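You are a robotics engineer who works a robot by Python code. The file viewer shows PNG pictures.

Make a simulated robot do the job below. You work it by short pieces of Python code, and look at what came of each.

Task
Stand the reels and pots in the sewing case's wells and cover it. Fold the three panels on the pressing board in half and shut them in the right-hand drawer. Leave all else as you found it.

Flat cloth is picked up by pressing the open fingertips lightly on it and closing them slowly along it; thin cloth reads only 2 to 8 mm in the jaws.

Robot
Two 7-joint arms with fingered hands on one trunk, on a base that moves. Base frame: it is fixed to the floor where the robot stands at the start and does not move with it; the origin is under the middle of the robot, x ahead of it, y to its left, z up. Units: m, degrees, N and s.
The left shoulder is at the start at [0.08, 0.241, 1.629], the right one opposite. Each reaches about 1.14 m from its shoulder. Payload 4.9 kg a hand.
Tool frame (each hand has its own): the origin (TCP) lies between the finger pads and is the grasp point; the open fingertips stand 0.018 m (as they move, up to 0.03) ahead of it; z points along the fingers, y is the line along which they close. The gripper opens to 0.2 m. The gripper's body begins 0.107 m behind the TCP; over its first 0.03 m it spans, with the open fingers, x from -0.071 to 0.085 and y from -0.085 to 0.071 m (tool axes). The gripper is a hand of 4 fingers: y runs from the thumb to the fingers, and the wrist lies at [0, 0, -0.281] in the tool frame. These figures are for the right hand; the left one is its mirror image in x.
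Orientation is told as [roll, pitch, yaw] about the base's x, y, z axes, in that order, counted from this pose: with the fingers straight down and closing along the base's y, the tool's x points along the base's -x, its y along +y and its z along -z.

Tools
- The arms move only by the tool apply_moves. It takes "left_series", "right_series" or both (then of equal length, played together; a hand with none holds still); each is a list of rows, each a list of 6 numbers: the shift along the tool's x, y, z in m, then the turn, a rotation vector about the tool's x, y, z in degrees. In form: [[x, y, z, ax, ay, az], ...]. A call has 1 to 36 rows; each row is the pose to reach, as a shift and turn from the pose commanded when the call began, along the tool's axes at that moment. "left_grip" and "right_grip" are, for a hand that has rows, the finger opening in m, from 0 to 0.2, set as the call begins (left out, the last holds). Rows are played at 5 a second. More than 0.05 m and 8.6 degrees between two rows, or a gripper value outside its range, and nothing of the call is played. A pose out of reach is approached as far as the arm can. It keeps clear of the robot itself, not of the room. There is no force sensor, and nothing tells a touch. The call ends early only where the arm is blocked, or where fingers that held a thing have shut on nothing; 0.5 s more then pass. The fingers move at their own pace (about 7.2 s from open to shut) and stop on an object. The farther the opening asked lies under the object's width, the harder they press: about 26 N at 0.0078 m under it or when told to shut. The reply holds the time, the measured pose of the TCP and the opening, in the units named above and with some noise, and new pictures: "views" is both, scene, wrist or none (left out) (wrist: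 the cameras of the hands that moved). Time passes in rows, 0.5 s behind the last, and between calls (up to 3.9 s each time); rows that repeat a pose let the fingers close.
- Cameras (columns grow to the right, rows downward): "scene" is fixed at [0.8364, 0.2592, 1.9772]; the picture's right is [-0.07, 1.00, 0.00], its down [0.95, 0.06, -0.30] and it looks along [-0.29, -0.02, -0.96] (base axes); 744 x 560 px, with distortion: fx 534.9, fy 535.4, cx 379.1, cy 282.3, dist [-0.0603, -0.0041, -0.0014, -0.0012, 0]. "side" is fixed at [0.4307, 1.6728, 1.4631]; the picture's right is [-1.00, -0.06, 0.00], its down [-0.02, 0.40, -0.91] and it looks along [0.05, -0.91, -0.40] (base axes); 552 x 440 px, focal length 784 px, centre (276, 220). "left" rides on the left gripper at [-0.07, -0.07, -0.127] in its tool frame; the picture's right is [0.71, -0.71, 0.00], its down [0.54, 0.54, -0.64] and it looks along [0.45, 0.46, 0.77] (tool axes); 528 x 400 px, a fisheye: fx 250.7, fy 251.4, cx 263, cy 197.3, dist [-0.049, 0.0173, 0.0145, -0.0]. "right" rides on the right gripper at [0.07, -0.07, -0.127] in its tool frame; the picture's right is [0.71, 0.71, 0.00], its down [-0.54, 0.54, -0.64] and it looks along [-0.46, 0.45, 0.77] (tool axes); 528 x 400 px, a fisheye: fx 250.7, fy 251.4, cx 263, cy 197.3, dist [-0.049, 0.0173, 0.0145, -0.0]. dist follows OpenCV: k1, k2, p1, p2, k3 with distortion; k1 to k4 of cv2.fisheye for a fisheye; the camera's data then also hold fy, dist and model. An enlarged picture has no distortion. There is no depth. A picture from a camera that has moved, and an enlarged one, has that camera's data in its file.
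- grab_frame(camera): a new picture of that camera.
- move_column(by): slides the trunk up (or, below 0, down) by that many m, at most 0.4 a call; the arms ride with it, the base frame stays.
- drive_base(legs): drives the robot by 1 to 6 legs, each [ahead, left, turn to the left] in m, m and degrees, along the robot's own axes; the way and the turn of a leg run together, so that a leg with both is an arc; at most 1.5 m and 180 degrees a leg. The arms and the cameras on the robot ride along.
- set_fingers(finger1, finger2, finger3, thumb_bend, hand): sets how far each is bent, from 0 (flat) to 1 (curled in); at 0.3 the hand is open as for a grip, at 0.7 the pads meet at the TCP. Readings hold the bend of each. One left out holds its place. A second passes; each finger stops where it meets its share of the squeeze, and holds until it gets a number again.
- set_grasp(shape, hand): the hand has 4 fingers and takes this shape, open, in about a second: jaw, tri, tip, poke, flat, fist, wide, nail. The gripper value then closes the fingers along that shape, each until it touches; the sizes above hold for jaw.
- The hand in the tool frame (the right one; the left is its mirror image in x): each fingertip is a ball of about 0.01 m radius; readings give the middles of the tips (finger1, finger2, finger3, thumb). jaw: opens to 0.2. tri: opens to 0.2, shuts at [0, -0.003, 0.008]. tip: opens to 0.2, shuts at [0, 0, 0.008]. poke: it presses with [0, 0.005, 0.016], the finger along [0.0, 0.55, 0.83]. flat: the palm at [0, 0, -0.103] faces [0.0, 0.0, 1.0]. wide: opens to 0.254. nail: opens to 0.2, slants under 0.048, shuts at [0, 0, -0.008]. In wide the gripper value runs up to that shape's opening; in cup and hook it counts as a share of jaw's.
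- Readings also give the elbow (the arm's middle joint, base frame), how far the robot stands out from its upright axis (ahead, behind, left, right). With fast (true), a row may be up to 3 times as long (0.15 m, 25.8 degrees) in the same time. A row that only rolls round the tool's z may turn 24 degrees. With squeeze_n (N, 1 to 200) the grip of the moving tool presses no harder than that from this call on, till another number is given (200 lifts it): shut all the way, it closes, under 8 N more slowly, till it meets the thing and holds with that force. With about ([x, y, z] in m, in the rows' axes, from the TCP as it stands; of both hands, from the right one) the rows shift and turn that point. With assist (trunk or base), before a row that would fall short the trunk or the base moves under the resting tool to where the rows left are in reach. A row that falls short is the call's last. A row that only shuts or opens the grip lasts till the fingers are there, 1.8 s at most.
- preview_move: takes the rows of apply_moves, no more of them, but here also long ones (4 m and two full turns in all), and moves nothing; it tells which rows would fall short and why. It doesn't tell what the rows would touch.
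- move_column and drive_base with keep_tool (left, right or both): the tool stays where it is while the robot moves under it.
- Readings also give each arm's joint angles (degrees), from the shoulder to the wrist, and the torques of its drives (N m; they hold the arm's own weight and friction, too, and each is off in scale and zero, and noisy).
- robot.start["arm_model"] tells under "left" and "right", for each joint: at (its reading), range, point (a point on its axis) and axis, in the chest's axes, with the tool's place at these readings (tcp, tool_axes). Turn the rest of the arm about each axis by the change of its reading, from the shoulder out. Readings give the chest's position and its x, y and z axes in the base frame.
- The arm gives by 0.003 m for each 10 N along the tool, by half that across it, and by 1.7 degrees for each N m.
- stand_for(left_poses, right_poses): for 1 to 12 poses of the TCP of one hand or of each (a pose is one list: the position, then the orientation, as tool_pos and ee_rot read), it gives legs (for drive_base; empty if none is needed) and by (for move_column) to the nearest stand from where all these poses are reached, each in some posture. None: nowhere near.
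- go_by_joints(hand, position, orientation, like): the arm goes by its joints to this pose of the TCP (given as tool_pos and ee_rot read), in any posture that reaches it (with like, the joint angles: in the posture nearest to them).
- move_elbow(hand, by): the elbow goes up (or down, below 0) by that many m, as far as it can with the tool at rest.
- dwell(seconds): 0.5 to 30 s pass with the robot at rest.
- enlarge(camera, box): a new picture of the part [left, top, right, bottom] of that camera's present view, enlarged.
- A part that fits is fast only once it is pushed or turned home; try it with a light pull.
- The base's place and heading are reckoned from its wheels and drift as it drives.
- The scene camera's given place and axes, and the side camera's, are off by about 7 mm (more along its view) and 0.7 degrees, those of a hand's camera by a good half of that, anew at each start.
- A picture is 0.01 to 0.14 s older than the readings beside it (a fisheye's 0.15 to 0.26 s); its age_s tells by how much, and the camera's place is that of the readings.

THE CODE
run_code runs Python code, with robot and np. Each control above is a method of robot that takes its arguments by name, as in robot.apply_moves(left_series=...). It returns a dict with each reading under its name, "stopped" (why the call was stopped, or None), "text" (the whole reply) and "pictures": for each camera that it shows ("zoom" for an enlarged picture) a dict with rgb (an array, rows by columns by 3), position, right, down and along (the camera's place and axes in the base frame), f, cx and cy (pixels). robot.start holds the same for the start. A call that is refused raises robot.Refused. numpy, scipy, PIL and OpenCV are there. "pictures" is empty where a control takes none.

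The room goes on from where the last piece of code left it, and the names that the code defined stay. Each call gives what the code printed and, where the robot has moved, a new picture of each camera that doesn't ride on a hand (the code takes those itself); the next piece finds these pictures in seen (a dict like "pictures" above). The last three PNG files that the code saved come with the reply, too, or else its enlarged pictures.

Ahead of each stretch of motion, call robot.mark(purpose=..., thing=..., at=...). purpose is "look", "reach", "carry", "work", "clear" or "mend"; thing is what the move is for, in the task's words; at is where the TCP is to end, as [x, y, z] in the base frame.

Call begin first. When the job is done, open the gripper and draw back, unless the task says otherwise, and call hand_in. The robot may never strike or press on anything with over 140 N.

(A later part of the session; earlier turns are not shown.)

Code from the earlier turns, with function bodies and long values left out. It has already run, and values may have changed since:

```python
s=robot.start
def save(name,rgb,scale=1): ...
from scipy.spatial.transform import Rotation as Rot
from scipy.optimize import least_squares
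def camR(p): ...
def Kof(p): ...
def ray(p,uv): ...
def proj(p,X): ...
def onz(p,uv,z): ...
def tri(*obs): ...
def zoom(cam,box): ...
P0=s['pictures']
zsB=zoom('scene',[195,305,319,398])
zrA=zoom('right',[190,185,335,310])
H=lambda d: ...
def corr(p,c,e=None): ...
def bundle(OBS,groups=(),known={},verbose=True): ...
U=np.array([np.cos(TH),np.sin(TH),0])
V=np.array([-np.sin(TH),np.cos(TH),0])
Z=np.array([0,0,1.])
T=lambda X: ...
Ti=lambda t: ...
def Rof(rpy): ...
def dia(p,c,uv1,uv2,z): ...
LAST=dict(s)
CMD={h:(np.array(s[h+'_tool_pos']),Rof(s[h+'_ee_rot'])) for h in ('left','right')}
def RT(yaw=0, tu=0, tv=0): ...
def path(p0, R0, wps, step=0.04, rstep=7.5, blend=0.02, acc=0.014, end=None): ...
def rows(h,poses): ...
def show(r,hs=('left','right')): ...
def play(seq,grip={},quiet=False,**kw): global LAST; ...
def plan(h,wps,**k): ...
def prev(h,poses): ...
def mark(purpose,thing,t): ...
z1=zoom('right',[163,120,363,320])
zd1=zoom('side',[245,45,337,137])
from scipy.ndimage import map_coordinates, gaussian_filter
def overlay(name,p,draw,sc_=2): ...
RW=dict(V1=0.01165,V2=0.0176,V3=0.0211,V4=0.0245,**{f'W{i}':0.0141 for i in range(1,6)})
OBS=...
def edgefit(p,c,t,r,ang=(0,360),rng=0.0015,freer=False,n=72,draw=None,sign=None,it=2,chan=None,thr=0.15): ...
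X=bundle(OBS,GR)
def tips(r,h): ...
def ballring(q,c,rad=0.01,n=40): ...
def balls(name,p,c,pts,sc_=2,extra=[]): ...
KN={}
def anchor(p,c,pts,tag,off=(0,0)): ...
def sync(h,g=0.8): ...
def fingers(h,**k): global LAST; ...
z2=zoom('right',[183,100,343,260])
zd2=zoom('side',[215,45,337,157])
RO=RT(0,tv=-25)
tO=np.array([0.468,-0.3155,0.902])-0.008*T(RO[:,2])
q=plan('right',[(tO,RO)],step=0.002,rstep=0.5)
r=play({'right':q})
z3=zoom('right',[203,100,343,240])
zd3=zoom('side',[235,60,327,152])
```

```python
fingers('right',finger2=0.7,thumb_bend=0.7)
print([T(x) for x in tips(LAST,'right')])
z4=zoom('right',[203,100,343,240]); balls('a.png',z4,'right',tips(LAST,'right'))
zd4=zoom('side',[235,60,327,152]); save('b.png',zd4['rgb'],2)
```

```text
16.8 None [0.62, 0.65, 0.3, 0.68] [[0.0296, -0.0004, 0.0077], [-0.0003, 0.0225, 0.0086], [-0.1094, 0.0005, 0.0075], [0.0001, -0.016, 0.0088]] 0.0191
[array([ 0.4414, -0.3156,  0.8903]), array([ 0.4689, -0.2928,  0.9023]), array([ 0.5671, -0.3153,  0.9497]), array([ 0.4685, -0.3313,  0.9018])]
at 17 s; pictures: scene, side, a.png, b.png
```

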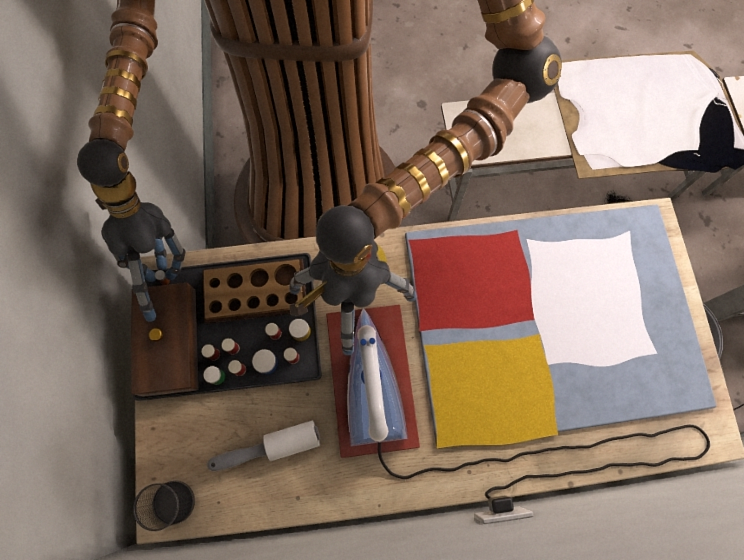

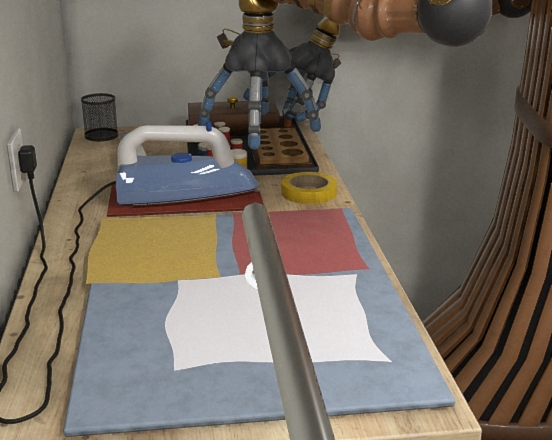

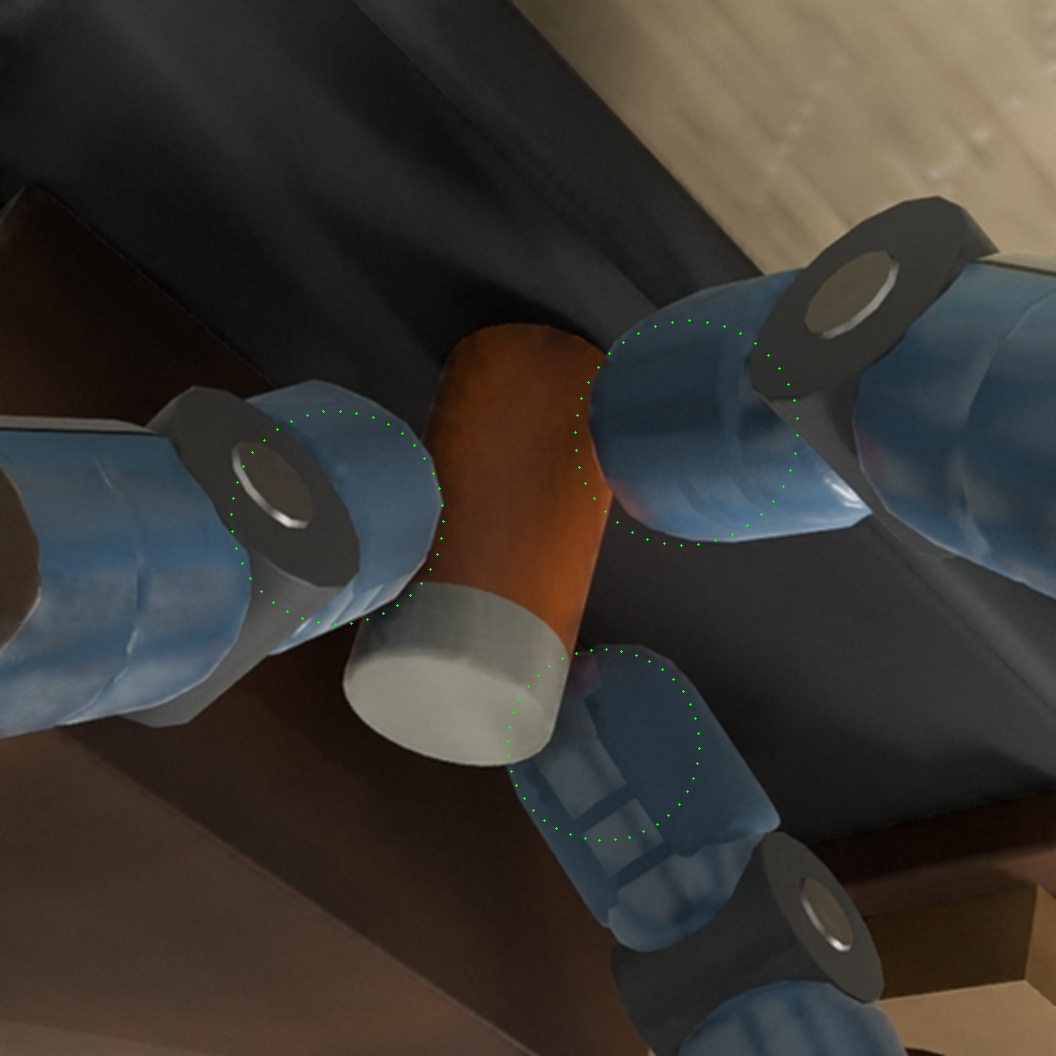

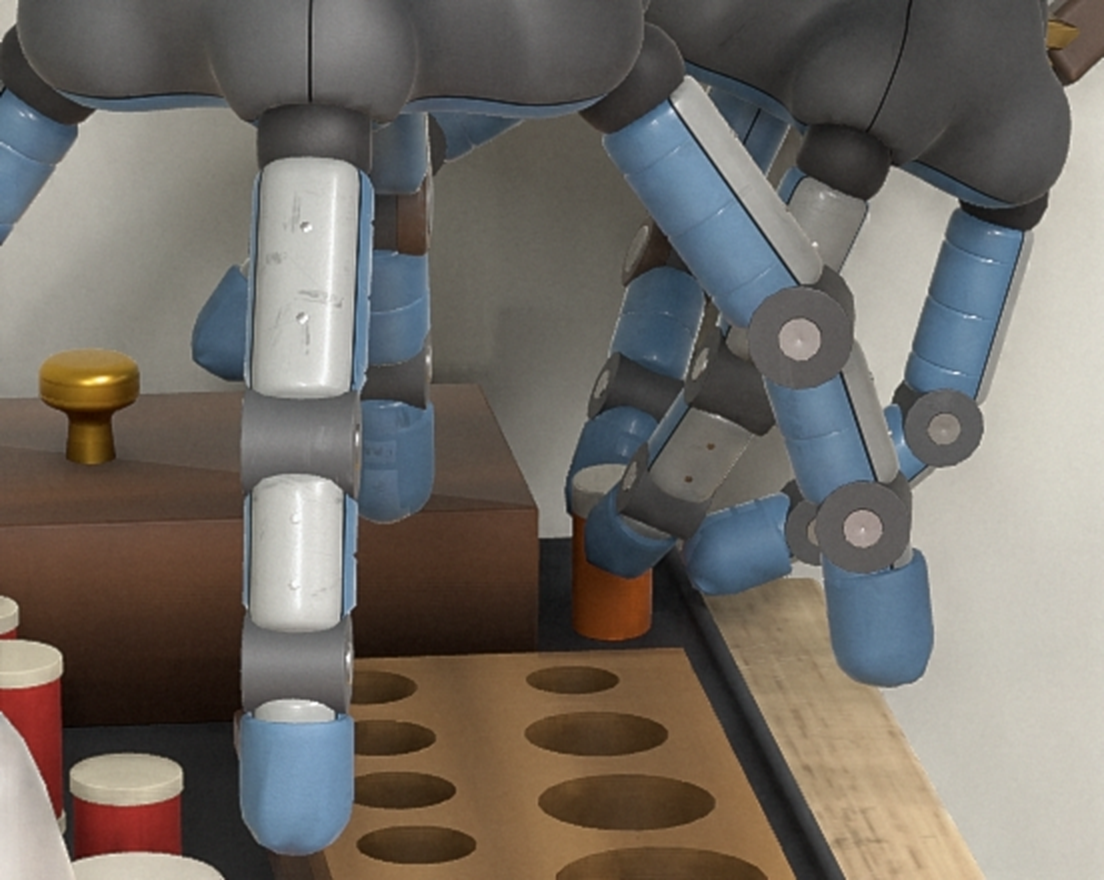

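```python
sync('right',0.5)
p0=T(CMD['right'][0]); grip_c=T((tips(LAST,'right')[1]+tips(LAST,'right')[3])/2); off=p0-grip_c
tgt=np.array([X_ for X_ in T(X['V1'])]); tgt[2]=grip_c[2]+(0.8934+0.005-0.863); tgt=tgt+off
mark('carry','orange pot',tgt-[0,0,0.018])
q=plan('right',[(p0+[-0.002,0,0.046],None),((p0[0],-0.235,p0[2]+0.048),None),(tgt+[0,0,0.008],None),(tgt,None)],step=0.025,acc=0.008)
r=play({'right':q}); print(r['right_fingertips'])
def around(cam,t,half):
    p=robot.grab_frame(camera=cam)['pictures'][cam]; uv=proj(corr(p,cam),Ti(t)); h,w=p['rgb'].shape[:2]
    x=np.clip(uv[0],half,w-half); y=np.clip(uv[1],half,h-half)
    return zoom(cam,[x-half,y-half,x+half,y+half])
c=T(X['V1'])+[0,0,0.02]
z5=around('right',c,70); save('a.png',z5['rgb'],2)
zd5=around('side',c,37); save('b.png',zd5['rgb'],2)
zl5=around('left',c,40); save('c.png',zl5['rgb'],2)
```

```text
t 19.5 stopped None
  right T [ 0.4891 -0.2039  0.9453] err mm [-0.8  0.   0.3] deg [ 0.2 -0.1 -0.2] grip 0.0183 elbowT [-0.045 -0.253  1.187] q [-13.7, -15.5, -3.7, 113.0, -3.9, -72.4, -82.9]
[[0.0296, -0.0004, 0.0077], [-0.0008, 0.0236, 0.0114], [-0.1094, 0.0005, 0.0075], [-0.0006, -0.0132, 0.0081]]
at 19 s; pictures: scene, side, a.png, b.png, c.png
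```

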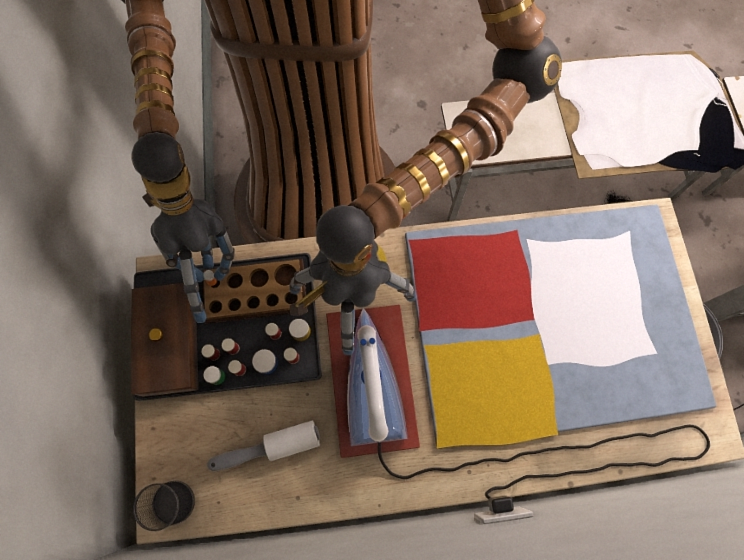

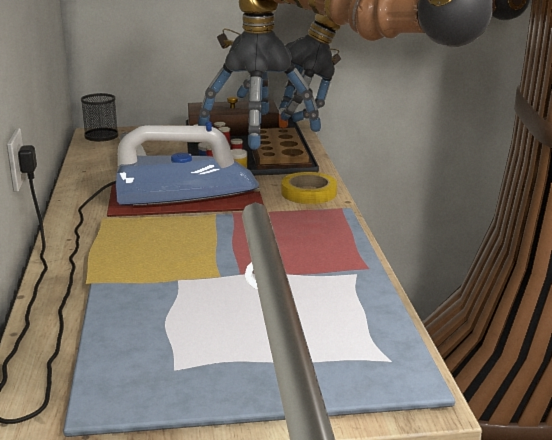

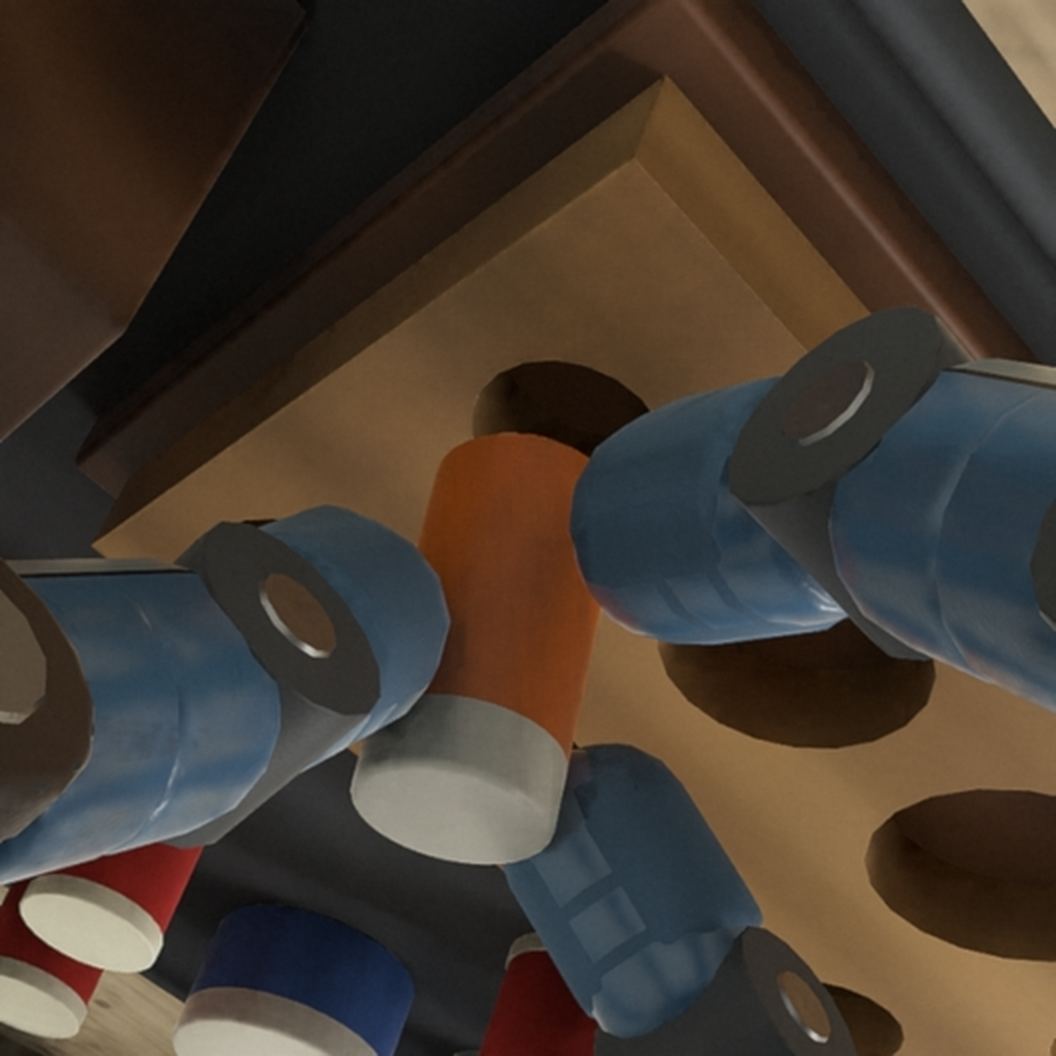

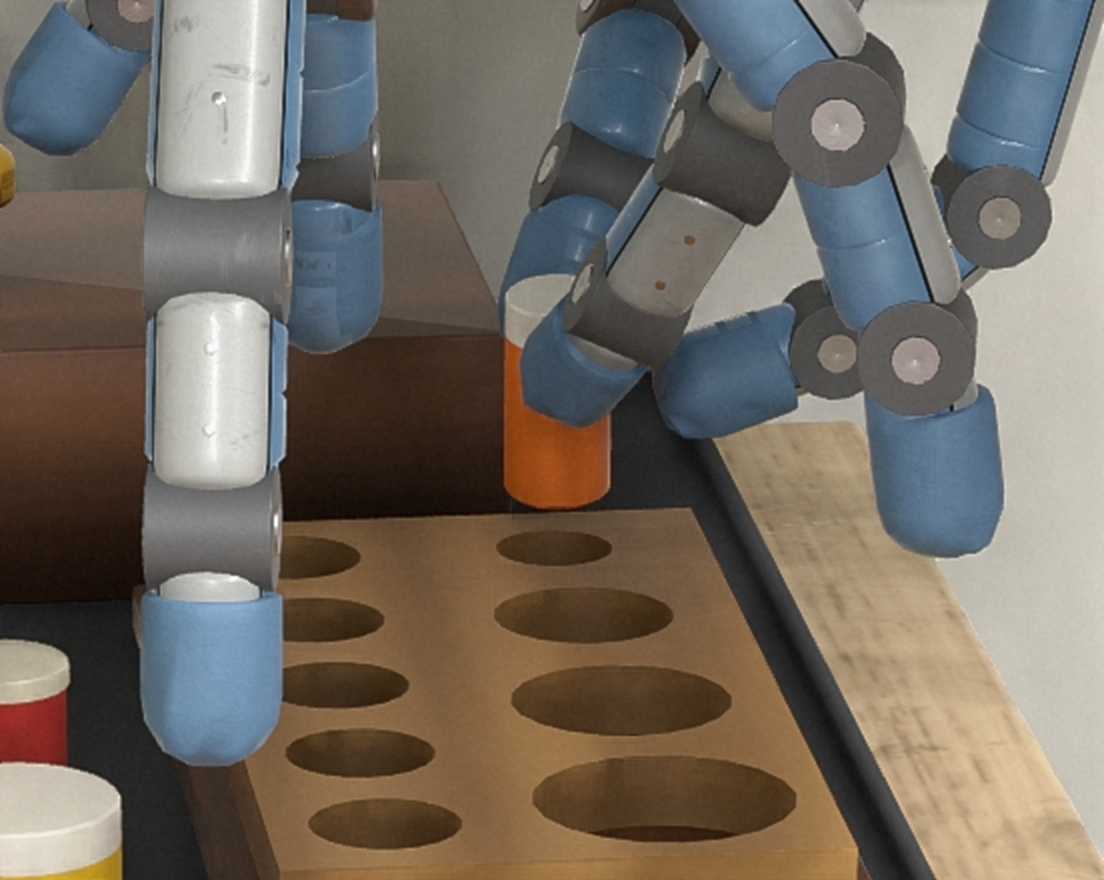

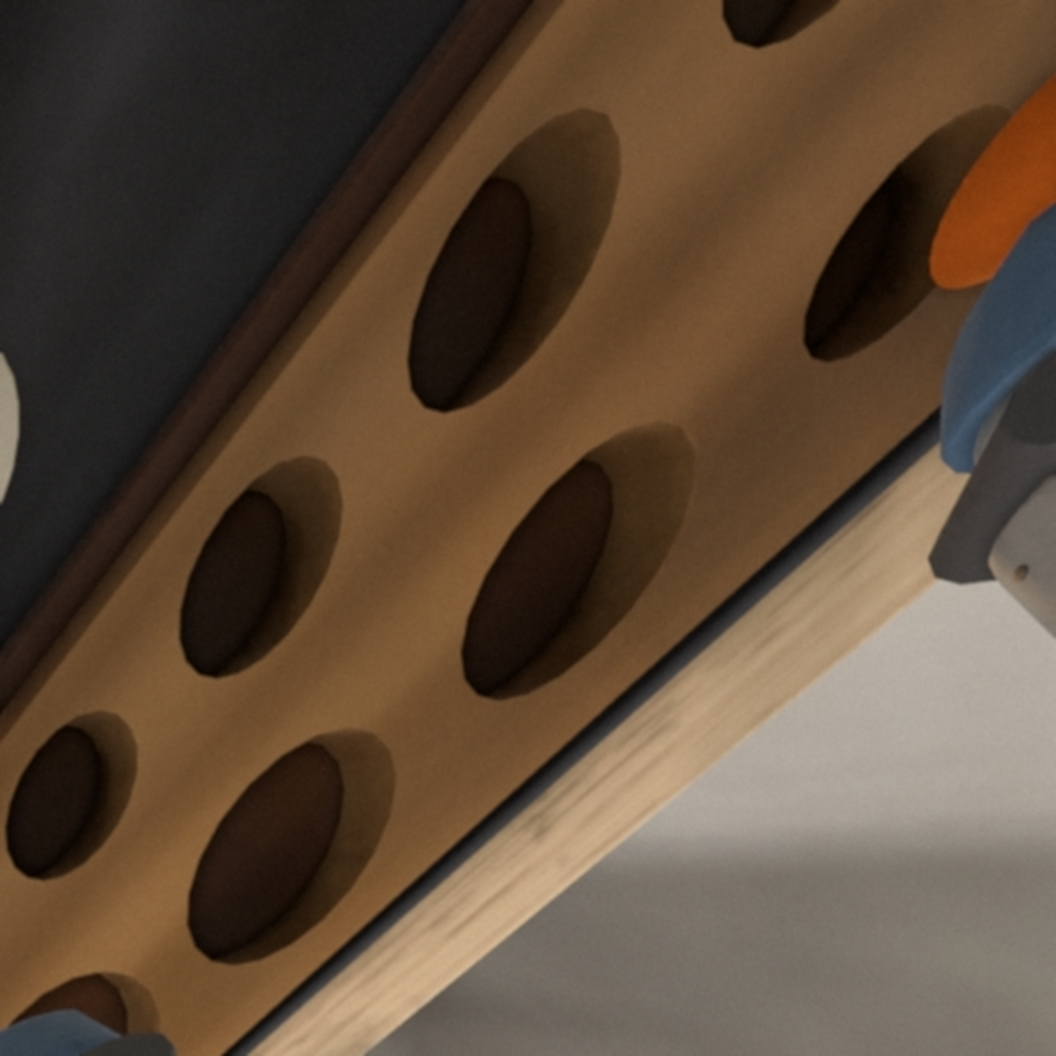

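```python
TM=np.array([U,V,Z])
def cyl_contour(q,b,ax,r,h,parts='bst',ref=None):
    # b: bottom centre (table frame); returns 3D points and outward 3D neighbours
    ax=ax/np.linalg.norm(ax); c=T(q['position']); d=c-b; d-=ax*(d@ax); D=np.linalg.norm(d); e1=d/D; e2=np.cross(ax,e1); a0=np.arccos(r/D)
    P=[];Q=[]
    rad=lambda a:np.cos(a)*e1+np.sin(a)*e2
    if 'b' in parts:
        for a in np.linspace(-a0*0.95,a0*0.95,24): P.append(b+r*rad(a)); Q.append(b+r*rad(a+0.01))
    if 's' in parts:
        for sg in (-1,1):
            for z in np.linspace(0.002,h-0.002,18): P.append(b+r*rad(sg*a0)+z*ax); Q.append(P[-1]+ax*1e-4)
    if 't' in parts:
        for a in np.linspace(a0*1.05,2*np.pi-a0*1.05,24): P.append(b+h*ax+(r-0.0002)*rad(a)); Q.append(b+h*ax+(r-0.0002)*rad(a+0.01))
    return np.array(P),np.array(Q)
def circ_contour(t,r,n=48):
    A=np.linspace(0,2*np.pi,n,endpoint=False); f=lambda A:t+r*np.stack([np.cos(A),np.sin(A),0*A],1)
    return f(A),f(A+0.01)
def search(im,q,P,Q,mm,shift=0,thr=1.2):
    a=proj(q,P@TM)+shift; tg=proj(q,Q@TM)+shift-a; tg/=np.linalg.norm(tg,axis=1)[:,None]; nr=np.stack([-tg[:,1],tg[:,0]],1)
    ppm=q['f']/np.maximum((P@TM-q['position'])@q['along'],0.02)/1000; k=max(2.5,mm*np.median(ppm)); ds=np.arange(-k,k+.01,0.25)
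    S=a[:,None]+ds[None,:,None]*nr[:,None]
    I=np.stack([map_coordinates(im[...,j],[S[...,1]-.5,S[...,0]-.5],order=1,mode='nearest') for j in range(3)],2)
    m=np.linalg.norm(np.gradient(gaussian_filter(I,(0,2,0)),axis=1),axis=2)*4; i=m.argmax(1); mx=m.max(1)
    w=np.clip(m-0.6*mx[:,None],0,None)*(np.abs(np.arange(len(ds))[None]-i[:,None])<=10); o=(w@ds)/np.maximum(w.sum(1),1e-9)
    ok=(i>1)&(i<len(ds)-2)&(mx>thr)&(a.min(1)>3)&(a[:,0]<im.shape[1]-3)&(a[:,1]<im.shape[0]-3)
    return a+o[:,None]*nr,nr,ok,ppm
def prep(p): return gaussian_filter(np.sqrt(p['rgb'].astype(float)*128),(0.8,0.8,0))
def wellshift(p,c,names,draw=None):
    q=corr(p,c); im=prep(p); cs=[circ_contour(T(X[n]),RW[n]) for n in names]; P=np.vstack([a for a,b in cs]); Q=np.vstack([b for a,b in cs]); sh=np.zeros(2)
    for mm in (1.5,0.8,0.5):
        E,nr,ok,ppm=search(im,q,P,Q,mm,sh); a=proj(q,P@TM)
        so=least_squares(lambda x:(((a+x-E)*nr).sum(1)/ppm/0.12)[ok],sh,loss='cauchy'); sh=so.x
    if draw is not None: draw.append((E[ok],np.abs(so.fun)<2))
    return sh,sh/np.median(ppm),int((np.abs(so.fun)<2).sum())
def cylfit(views,b,r,h,tilt=(0,0),ranges=(2.5,1.5,0.8,0.5),sig_t=0.03,sig_z=0.002,freer=False,freeh=False):
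    # views: (picture, camera, image shift, draw list)
    x=np.array([*b,*tilt,r,h],float); x0=x.copy(); ims=[prep(v[0]) for v in views]; qs=[corr(v[0],v[1]) for v in views]
    con=lambda q,x:cyl_contour(q,x[:3],np.array([x[3],x[4],1.]),x[5],x[6])
    for mm in ranges:
        Es=[search(im,q,*con(q,x),mm,v[2]) for im,q,v in zip(ims,qs,views)]
        def f(x,split=False):
            R=[(((proj(q,con(q,x)[0]@TM)+v[2]-E)*nr).sum(1)/ppm/max(0.15,mm*0.2))[ok] for q,v,(E,nr,ok,ppm) in zip(qs,views,Es)]
            if split: return R
            return np.concatenate(R+[(x[3:5]-x0[3:5])/sig_t,[(x[2]-x0[2])/sig_z,(x[5]-r)/(0.001 if freer else 2e-6),(x[6]-h)/(0.002 if freeh else 2e-6)]])
        x=least_squares(f,x,loss='cauchy',x_scale=[1e-3]*3+[.02,.02,1e-3,1e-3]).x
    R=f(x,True)
    for v,(E,nr,ok,ppm),rr in zip(views,Es,R): v[3].append((E[ok],np.abs(rr)<2))
    return x,[int((np.abs(rr)<2).sum()) for rr in R]
RW.update(V1=0.0115,V2=0.01745,V3=0.0209,V4=0.02435,**{f'W{i}':0.01398 for i in range(1,6)})
d1=[];d2=[]
s1=wellshift(z5,'right',['V1','V2','V3'],d1); s2=wellshift(zd5,'side',['V1','V2','V3'],d2); print(s1,s2)
x,k=cylfit([(z5,'right',s1[0],d1),(zd5,'side',s2[0],d2)],T(X['V1'])+[0,0.002,0.010],0.0107,0.043,freer=True,freeh=True,ranges=(3,2,1.5,0.8,0.5),sig_z=0.005)
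print(x,k,(x[:3]-T(X['V1']))*1000)
overlay('a.png',z5,d1); overlay('b.png',zd5,d2)
```

```text
(array([ 0.2782, -1.14  ]), array([ 0.0706, -0.2891]), 83) (array([-0.4415,  0.5434]), array([-0.1718,  0.2115]), 141)
[ 0.493  -0.2033  0.9056  0.0178  0.1252  0.0105  0.0406] [66, 67] [-0.8689 -2.635  12.1277]
at 19 s; pictures: a.png, b.png
```

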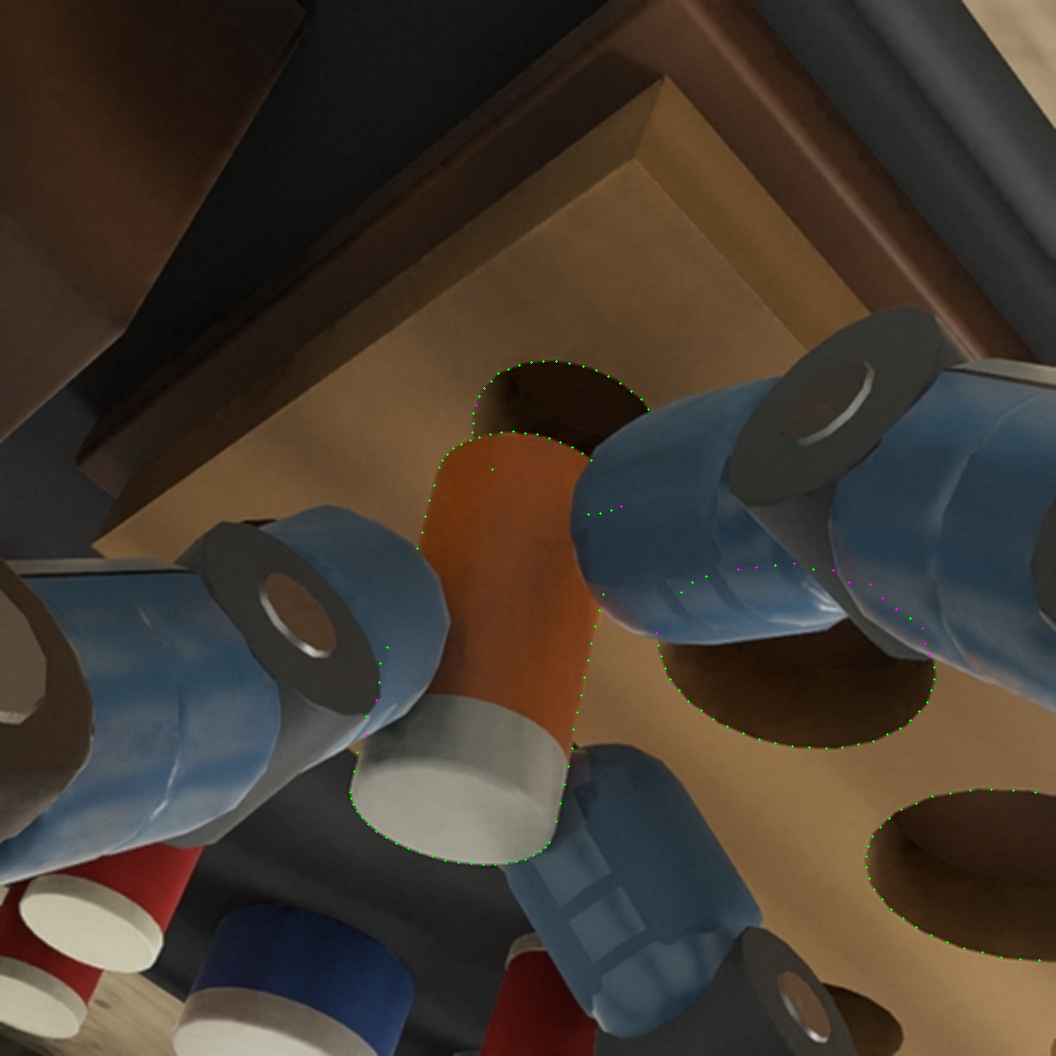

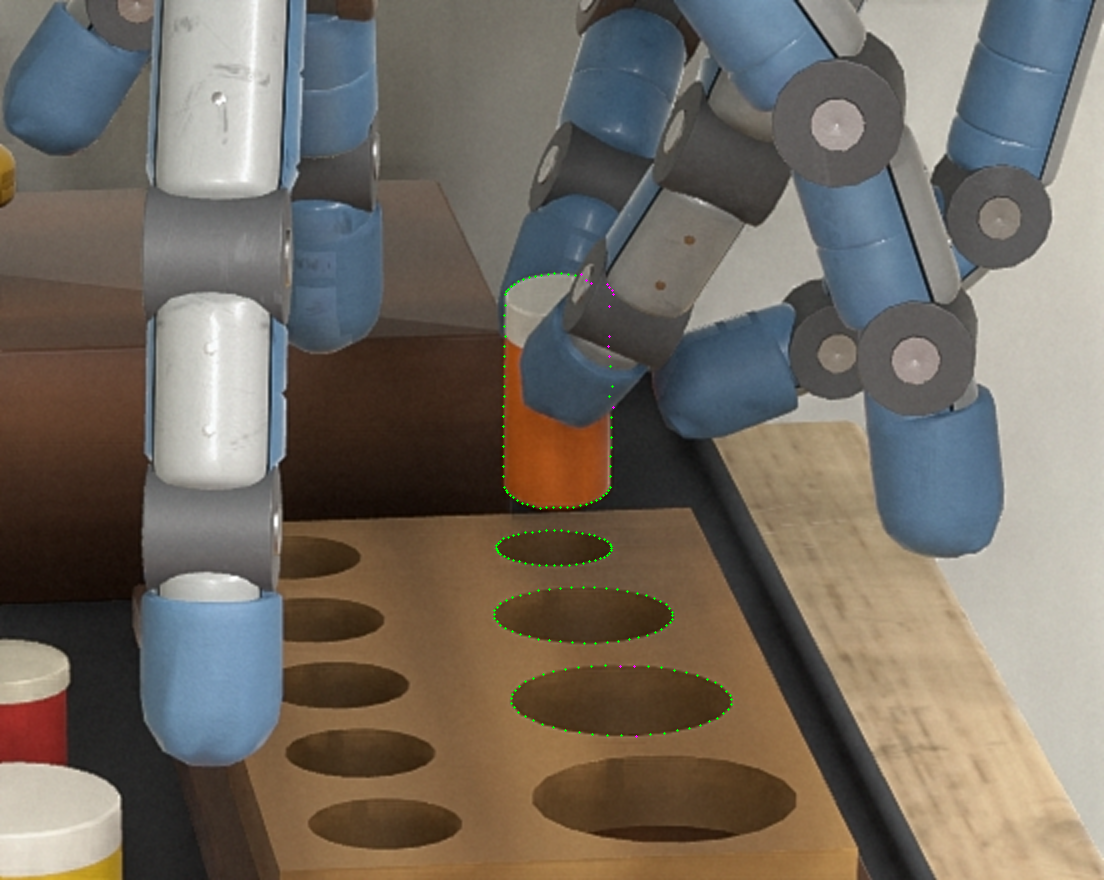

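```python
def align(h,x,target,yaw=0):
    # pose of the TCP that puts the fitted cylinder upright with its foot at target (table frame)
    ax=Ti(np.array([x[3],x[4],1.])); ax/=np.linalg.norm(ax); w=np.cross(ax,Z); dR=Rot.from_rotvec(w/max(np.linalg.norm(w),1e-9)*np.arccos(ax[2])).as_matrix()
    p,R=CMD[h]; return T(Ti(np.array(target))+dR@(p-Ti(x[:3]))),dR@R
tp,Rn=align('right',x,T(X['V1'])+[0,0,0.002])
r=play({'right':plan('right',[(tp,Rn)],step=0.01,rstep=2.5,acc=0.004)})
def measure(well,r_,h_,dz,wn=None,tilt=(0,0),b0=None,side=True,half=70,**k):
    c=T(X[well])+[0,0,0.02]; wn=wn or [well]
    za_=around('right',c,half); d1=[]; s1=wellshift(za_,'right',wn,d1); vs=[(za_,'right',s1[0],d1)]
    if side:
        zb_=around('side',c,37); d2=[]; s2=wellshift(zb_,'side',wn,d2); vs.append((zb_,'side',s2[0],d2)); print('side shift',s2[1:])
    x,n=cylfit(vs,T(X[well])+[0,0,dz] if b0 is None else b0,r_,h_,tilt=tilt,**k)
    print('hand shift',s1[1:],'| off mm',np.round((x[:3]-T(X[well]))*1000,2),'tilt deg',np.round(np.degrees(x[3:5]),2),'r,h',x[5:],n)
    overlay('a.png',za_,d1)
    if side: overlay('b.png',zb_,d2)
    return x
x=measure('V1',0.0105,0.0406,0.002,['V1','V2','V3'])
```

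```text
t 20.9 stopped None
  right T [ 0.4896 -0.2064  0.9344] err mm [-0.5 -0.2  0. ] deg [-0.2  0.  -0.1] grip 0.0183 elbowT [-0.051 -0.253  1.189] q [-12.1, -16.3, -0.8, 111.7, 5.3, -68.9, -86.9]
side shift (array([-0.1661,  0.2478]), 128)
hand shift (array([-0.1385, -0.9738]), 64) | off mm [0.38 0.27 1.84] tilt deg [0.41 0.84] r,h [0.0105 0.0406] [67, 67]
at 21 s; pictures: scene, side, a.png, b.png
```

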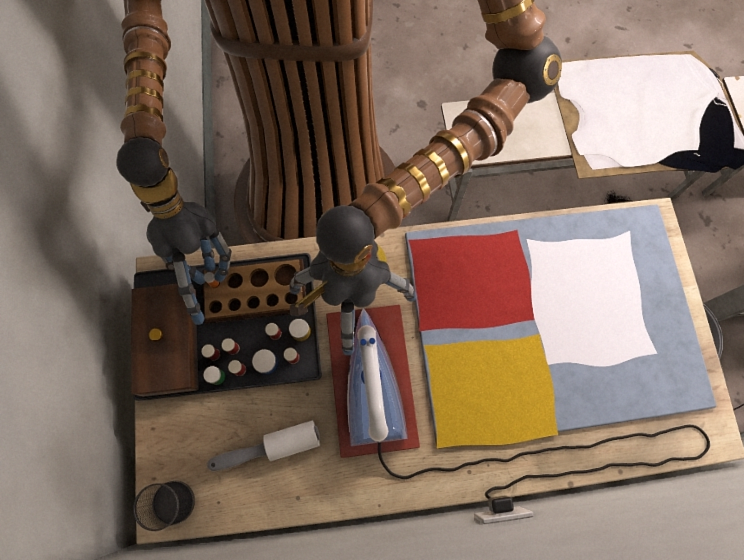

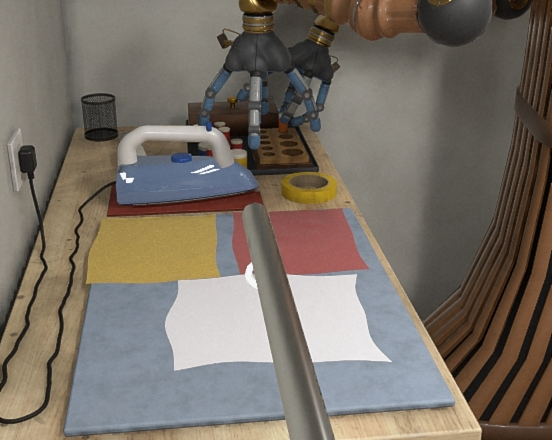

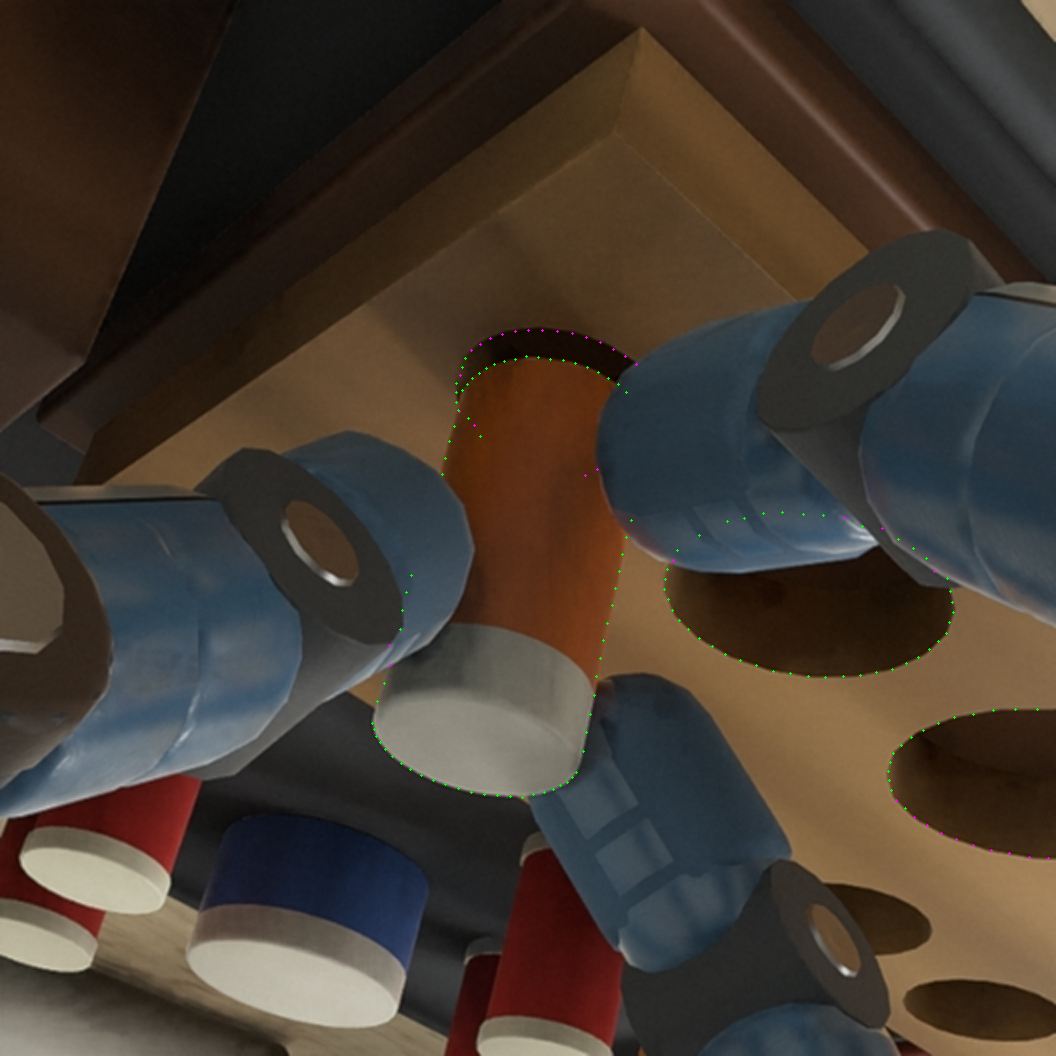

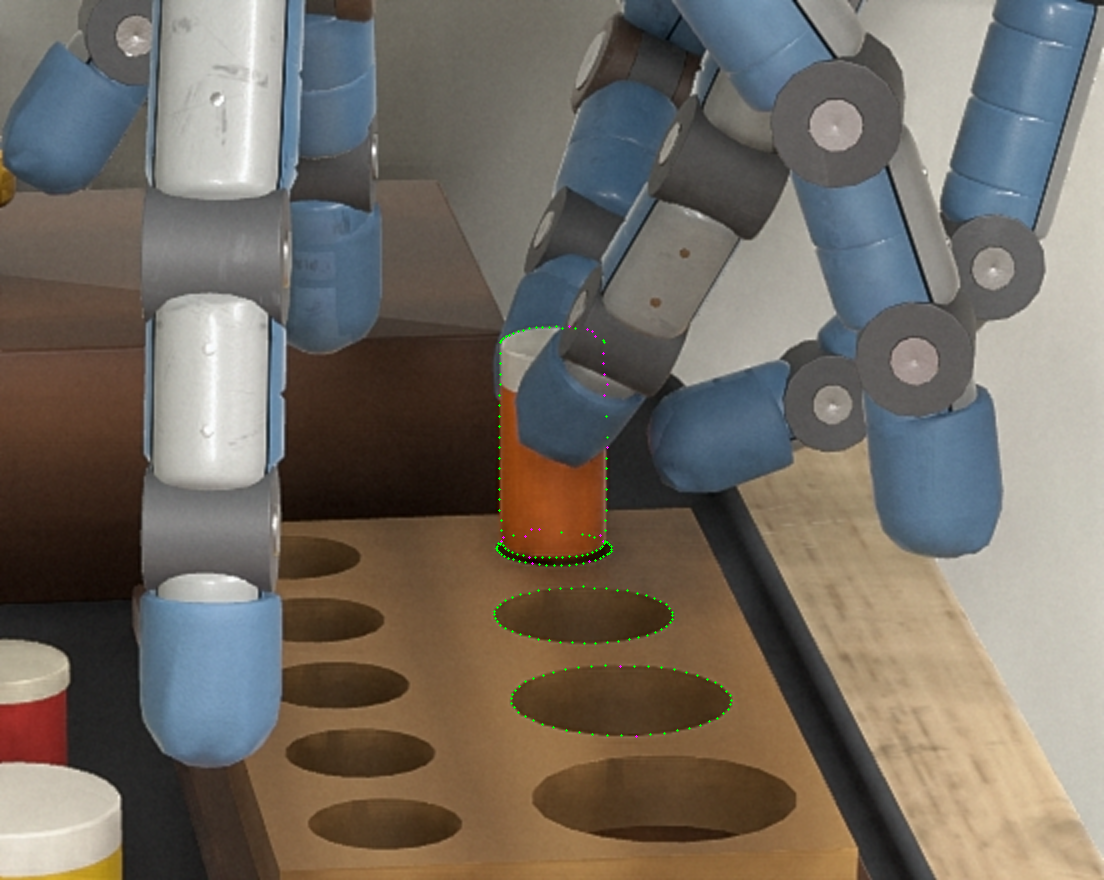

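```python
p0=T(CMD['right'][0])
r=play({'right':plan('right',[(p0+[-0.0002,-0.0001,-0.011],None)],step=0.003,acc=0.002)})
print(r['right_fingertips'],[T(a) for a in tips(r,'right')])
save('a.png',around('right',T(X['V1'])+[0,0,0.02],70)['rgb'],1.5); save('b.png',around('side',T(X['V1'])+[0,0,0.02],37)['rgb'],1.5)
```

```text
t 22.5 stopped None
  right T [ 0.4891 -0.2059  0.9234] err mm [-0.8  0.4  0. ] deg [-0.2 -0.1 -0.1] grip 0.0183 elbowT [-0.052 -0.254  1.189] q [-12.1, -16.4, -0.8, 110.2, 5.3, -67.3, -86.9]
[[0.0296, -0.0004, 0.0077], [-0.0008, 0.0236, 0.0114], [-0.1094, 0.0005, 0.0075], [-0.0006, -0.0132, 0.0081]] [array([ 0.4659, -0.2039,  0.9036]), array([ 0.4948, -0.1813,  0.9164]), array([ 0.5906, -0.2105,  0.9646]), array([ 0.4932, -0.2182,  0.9149])]
at 23 s; pictures: scene, side, a.png, b.png
```

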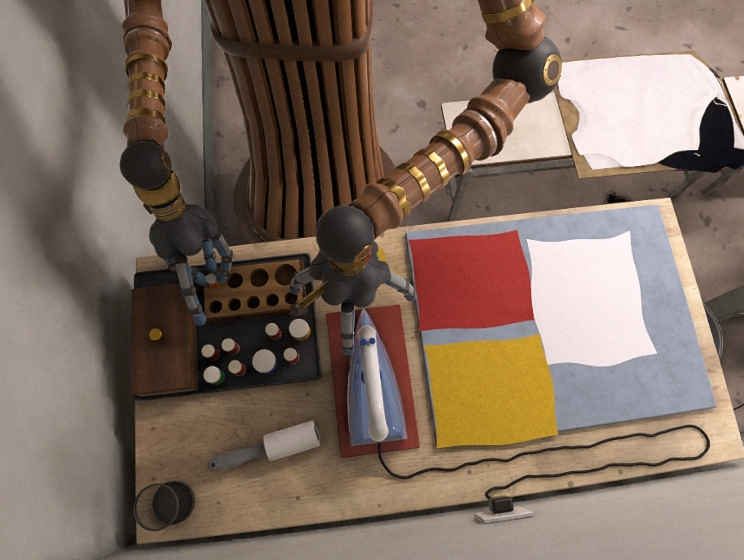

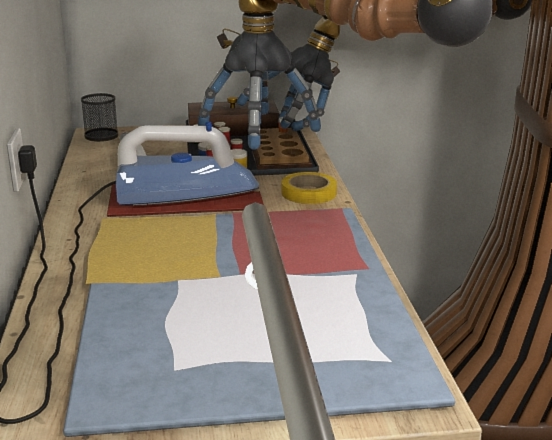

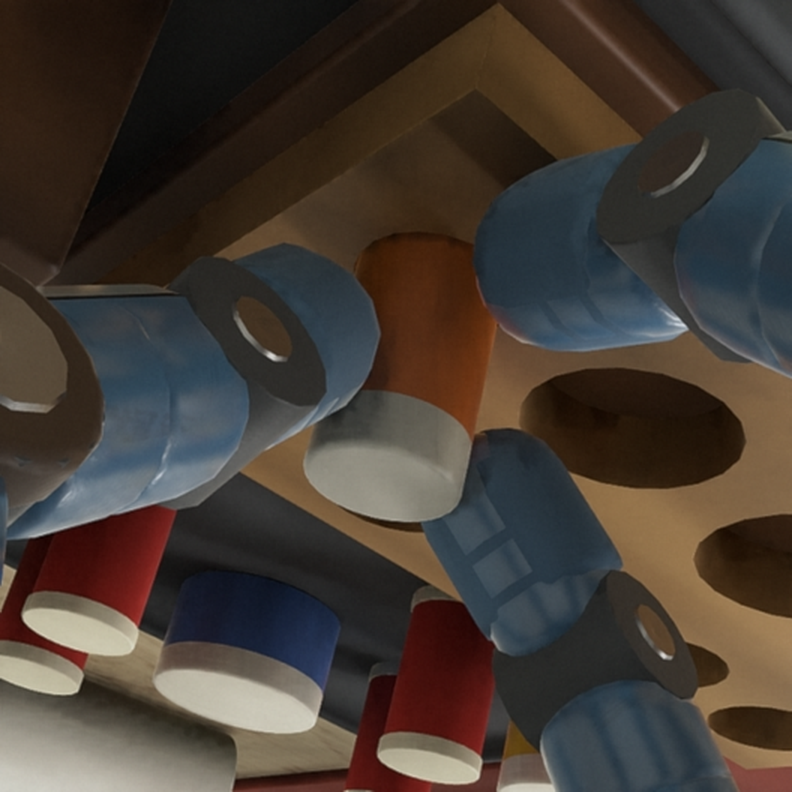

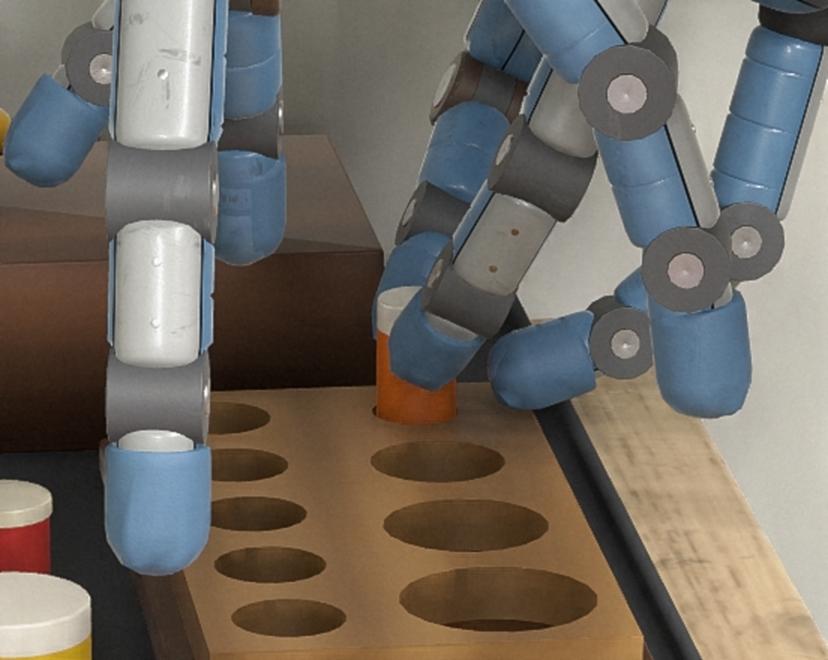

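```python
ZF=0.870
OB={}
Gt=T(onz(corr(zsB,'scene'),(205/2,836/2),0.908)); X['G']=Ti(Gt)
dA=[];dB=[]
for n,r_ in dict(R1=.013,R2=.013,R3=.013,R4=.013,R5=.013,Y=.02,B=.0235,G=.0166).items():
    t=T(X[n]); vs=[(zsB,'scene',np.zeros(2),dA)]
    if n in('R2','R4','Y','B','R3','R5'): vs.append((zrA,'right',np.zeros(2),dB))
    x,k=cylfit(vs,[t[0],t[1],ZF],r_,t[2]-ZF,sig_t=1e-4,freer=True,freeh=True,ranges=(1.5,1,0.6),sig_z=0.002 if len(vs)>1 else 0.0002)
    print(n,x,k); OB[n]=dict(t=x[:3],r=x[5],h=x[6])
overlay('a.png',zsB,dA); overlay('b.png',zrA,dB)
```

```text
R1 [ 0.643  -0.2134  0.87   -0.      0.      0.0129  0.0438] [67]
R2 [ 0.6351 -0.1726  0.87   -0.      0.      0.0128  0.044 ] [66, 46]
R3 [ 0.6812 -0.1612  0.8693 -0.      0.      0.0128  0.0447] [68, 35]
R4 [ 0.6137 -0.0826  0.8698 -0.      0.      0.0128  0.0442] [69, 59]
R5 [ 0.6691 -0.049   0.8698 -0.      0.      0.0128  0.0442] [73, 42]
Y [ 0.616  -0.0287  0.8709 -0.      0.      0.02    0.0349] [84, 75]
B [ 0.6736 -0.1052  0.8708 -0.      0.      0.0234  0.029 ] [81, 67]
G [ 0.6905 -0.2092  0.87   -0.      0.      0.0165  0.038 ] [82]
at 23 s; pictures: a.png, b.png
```

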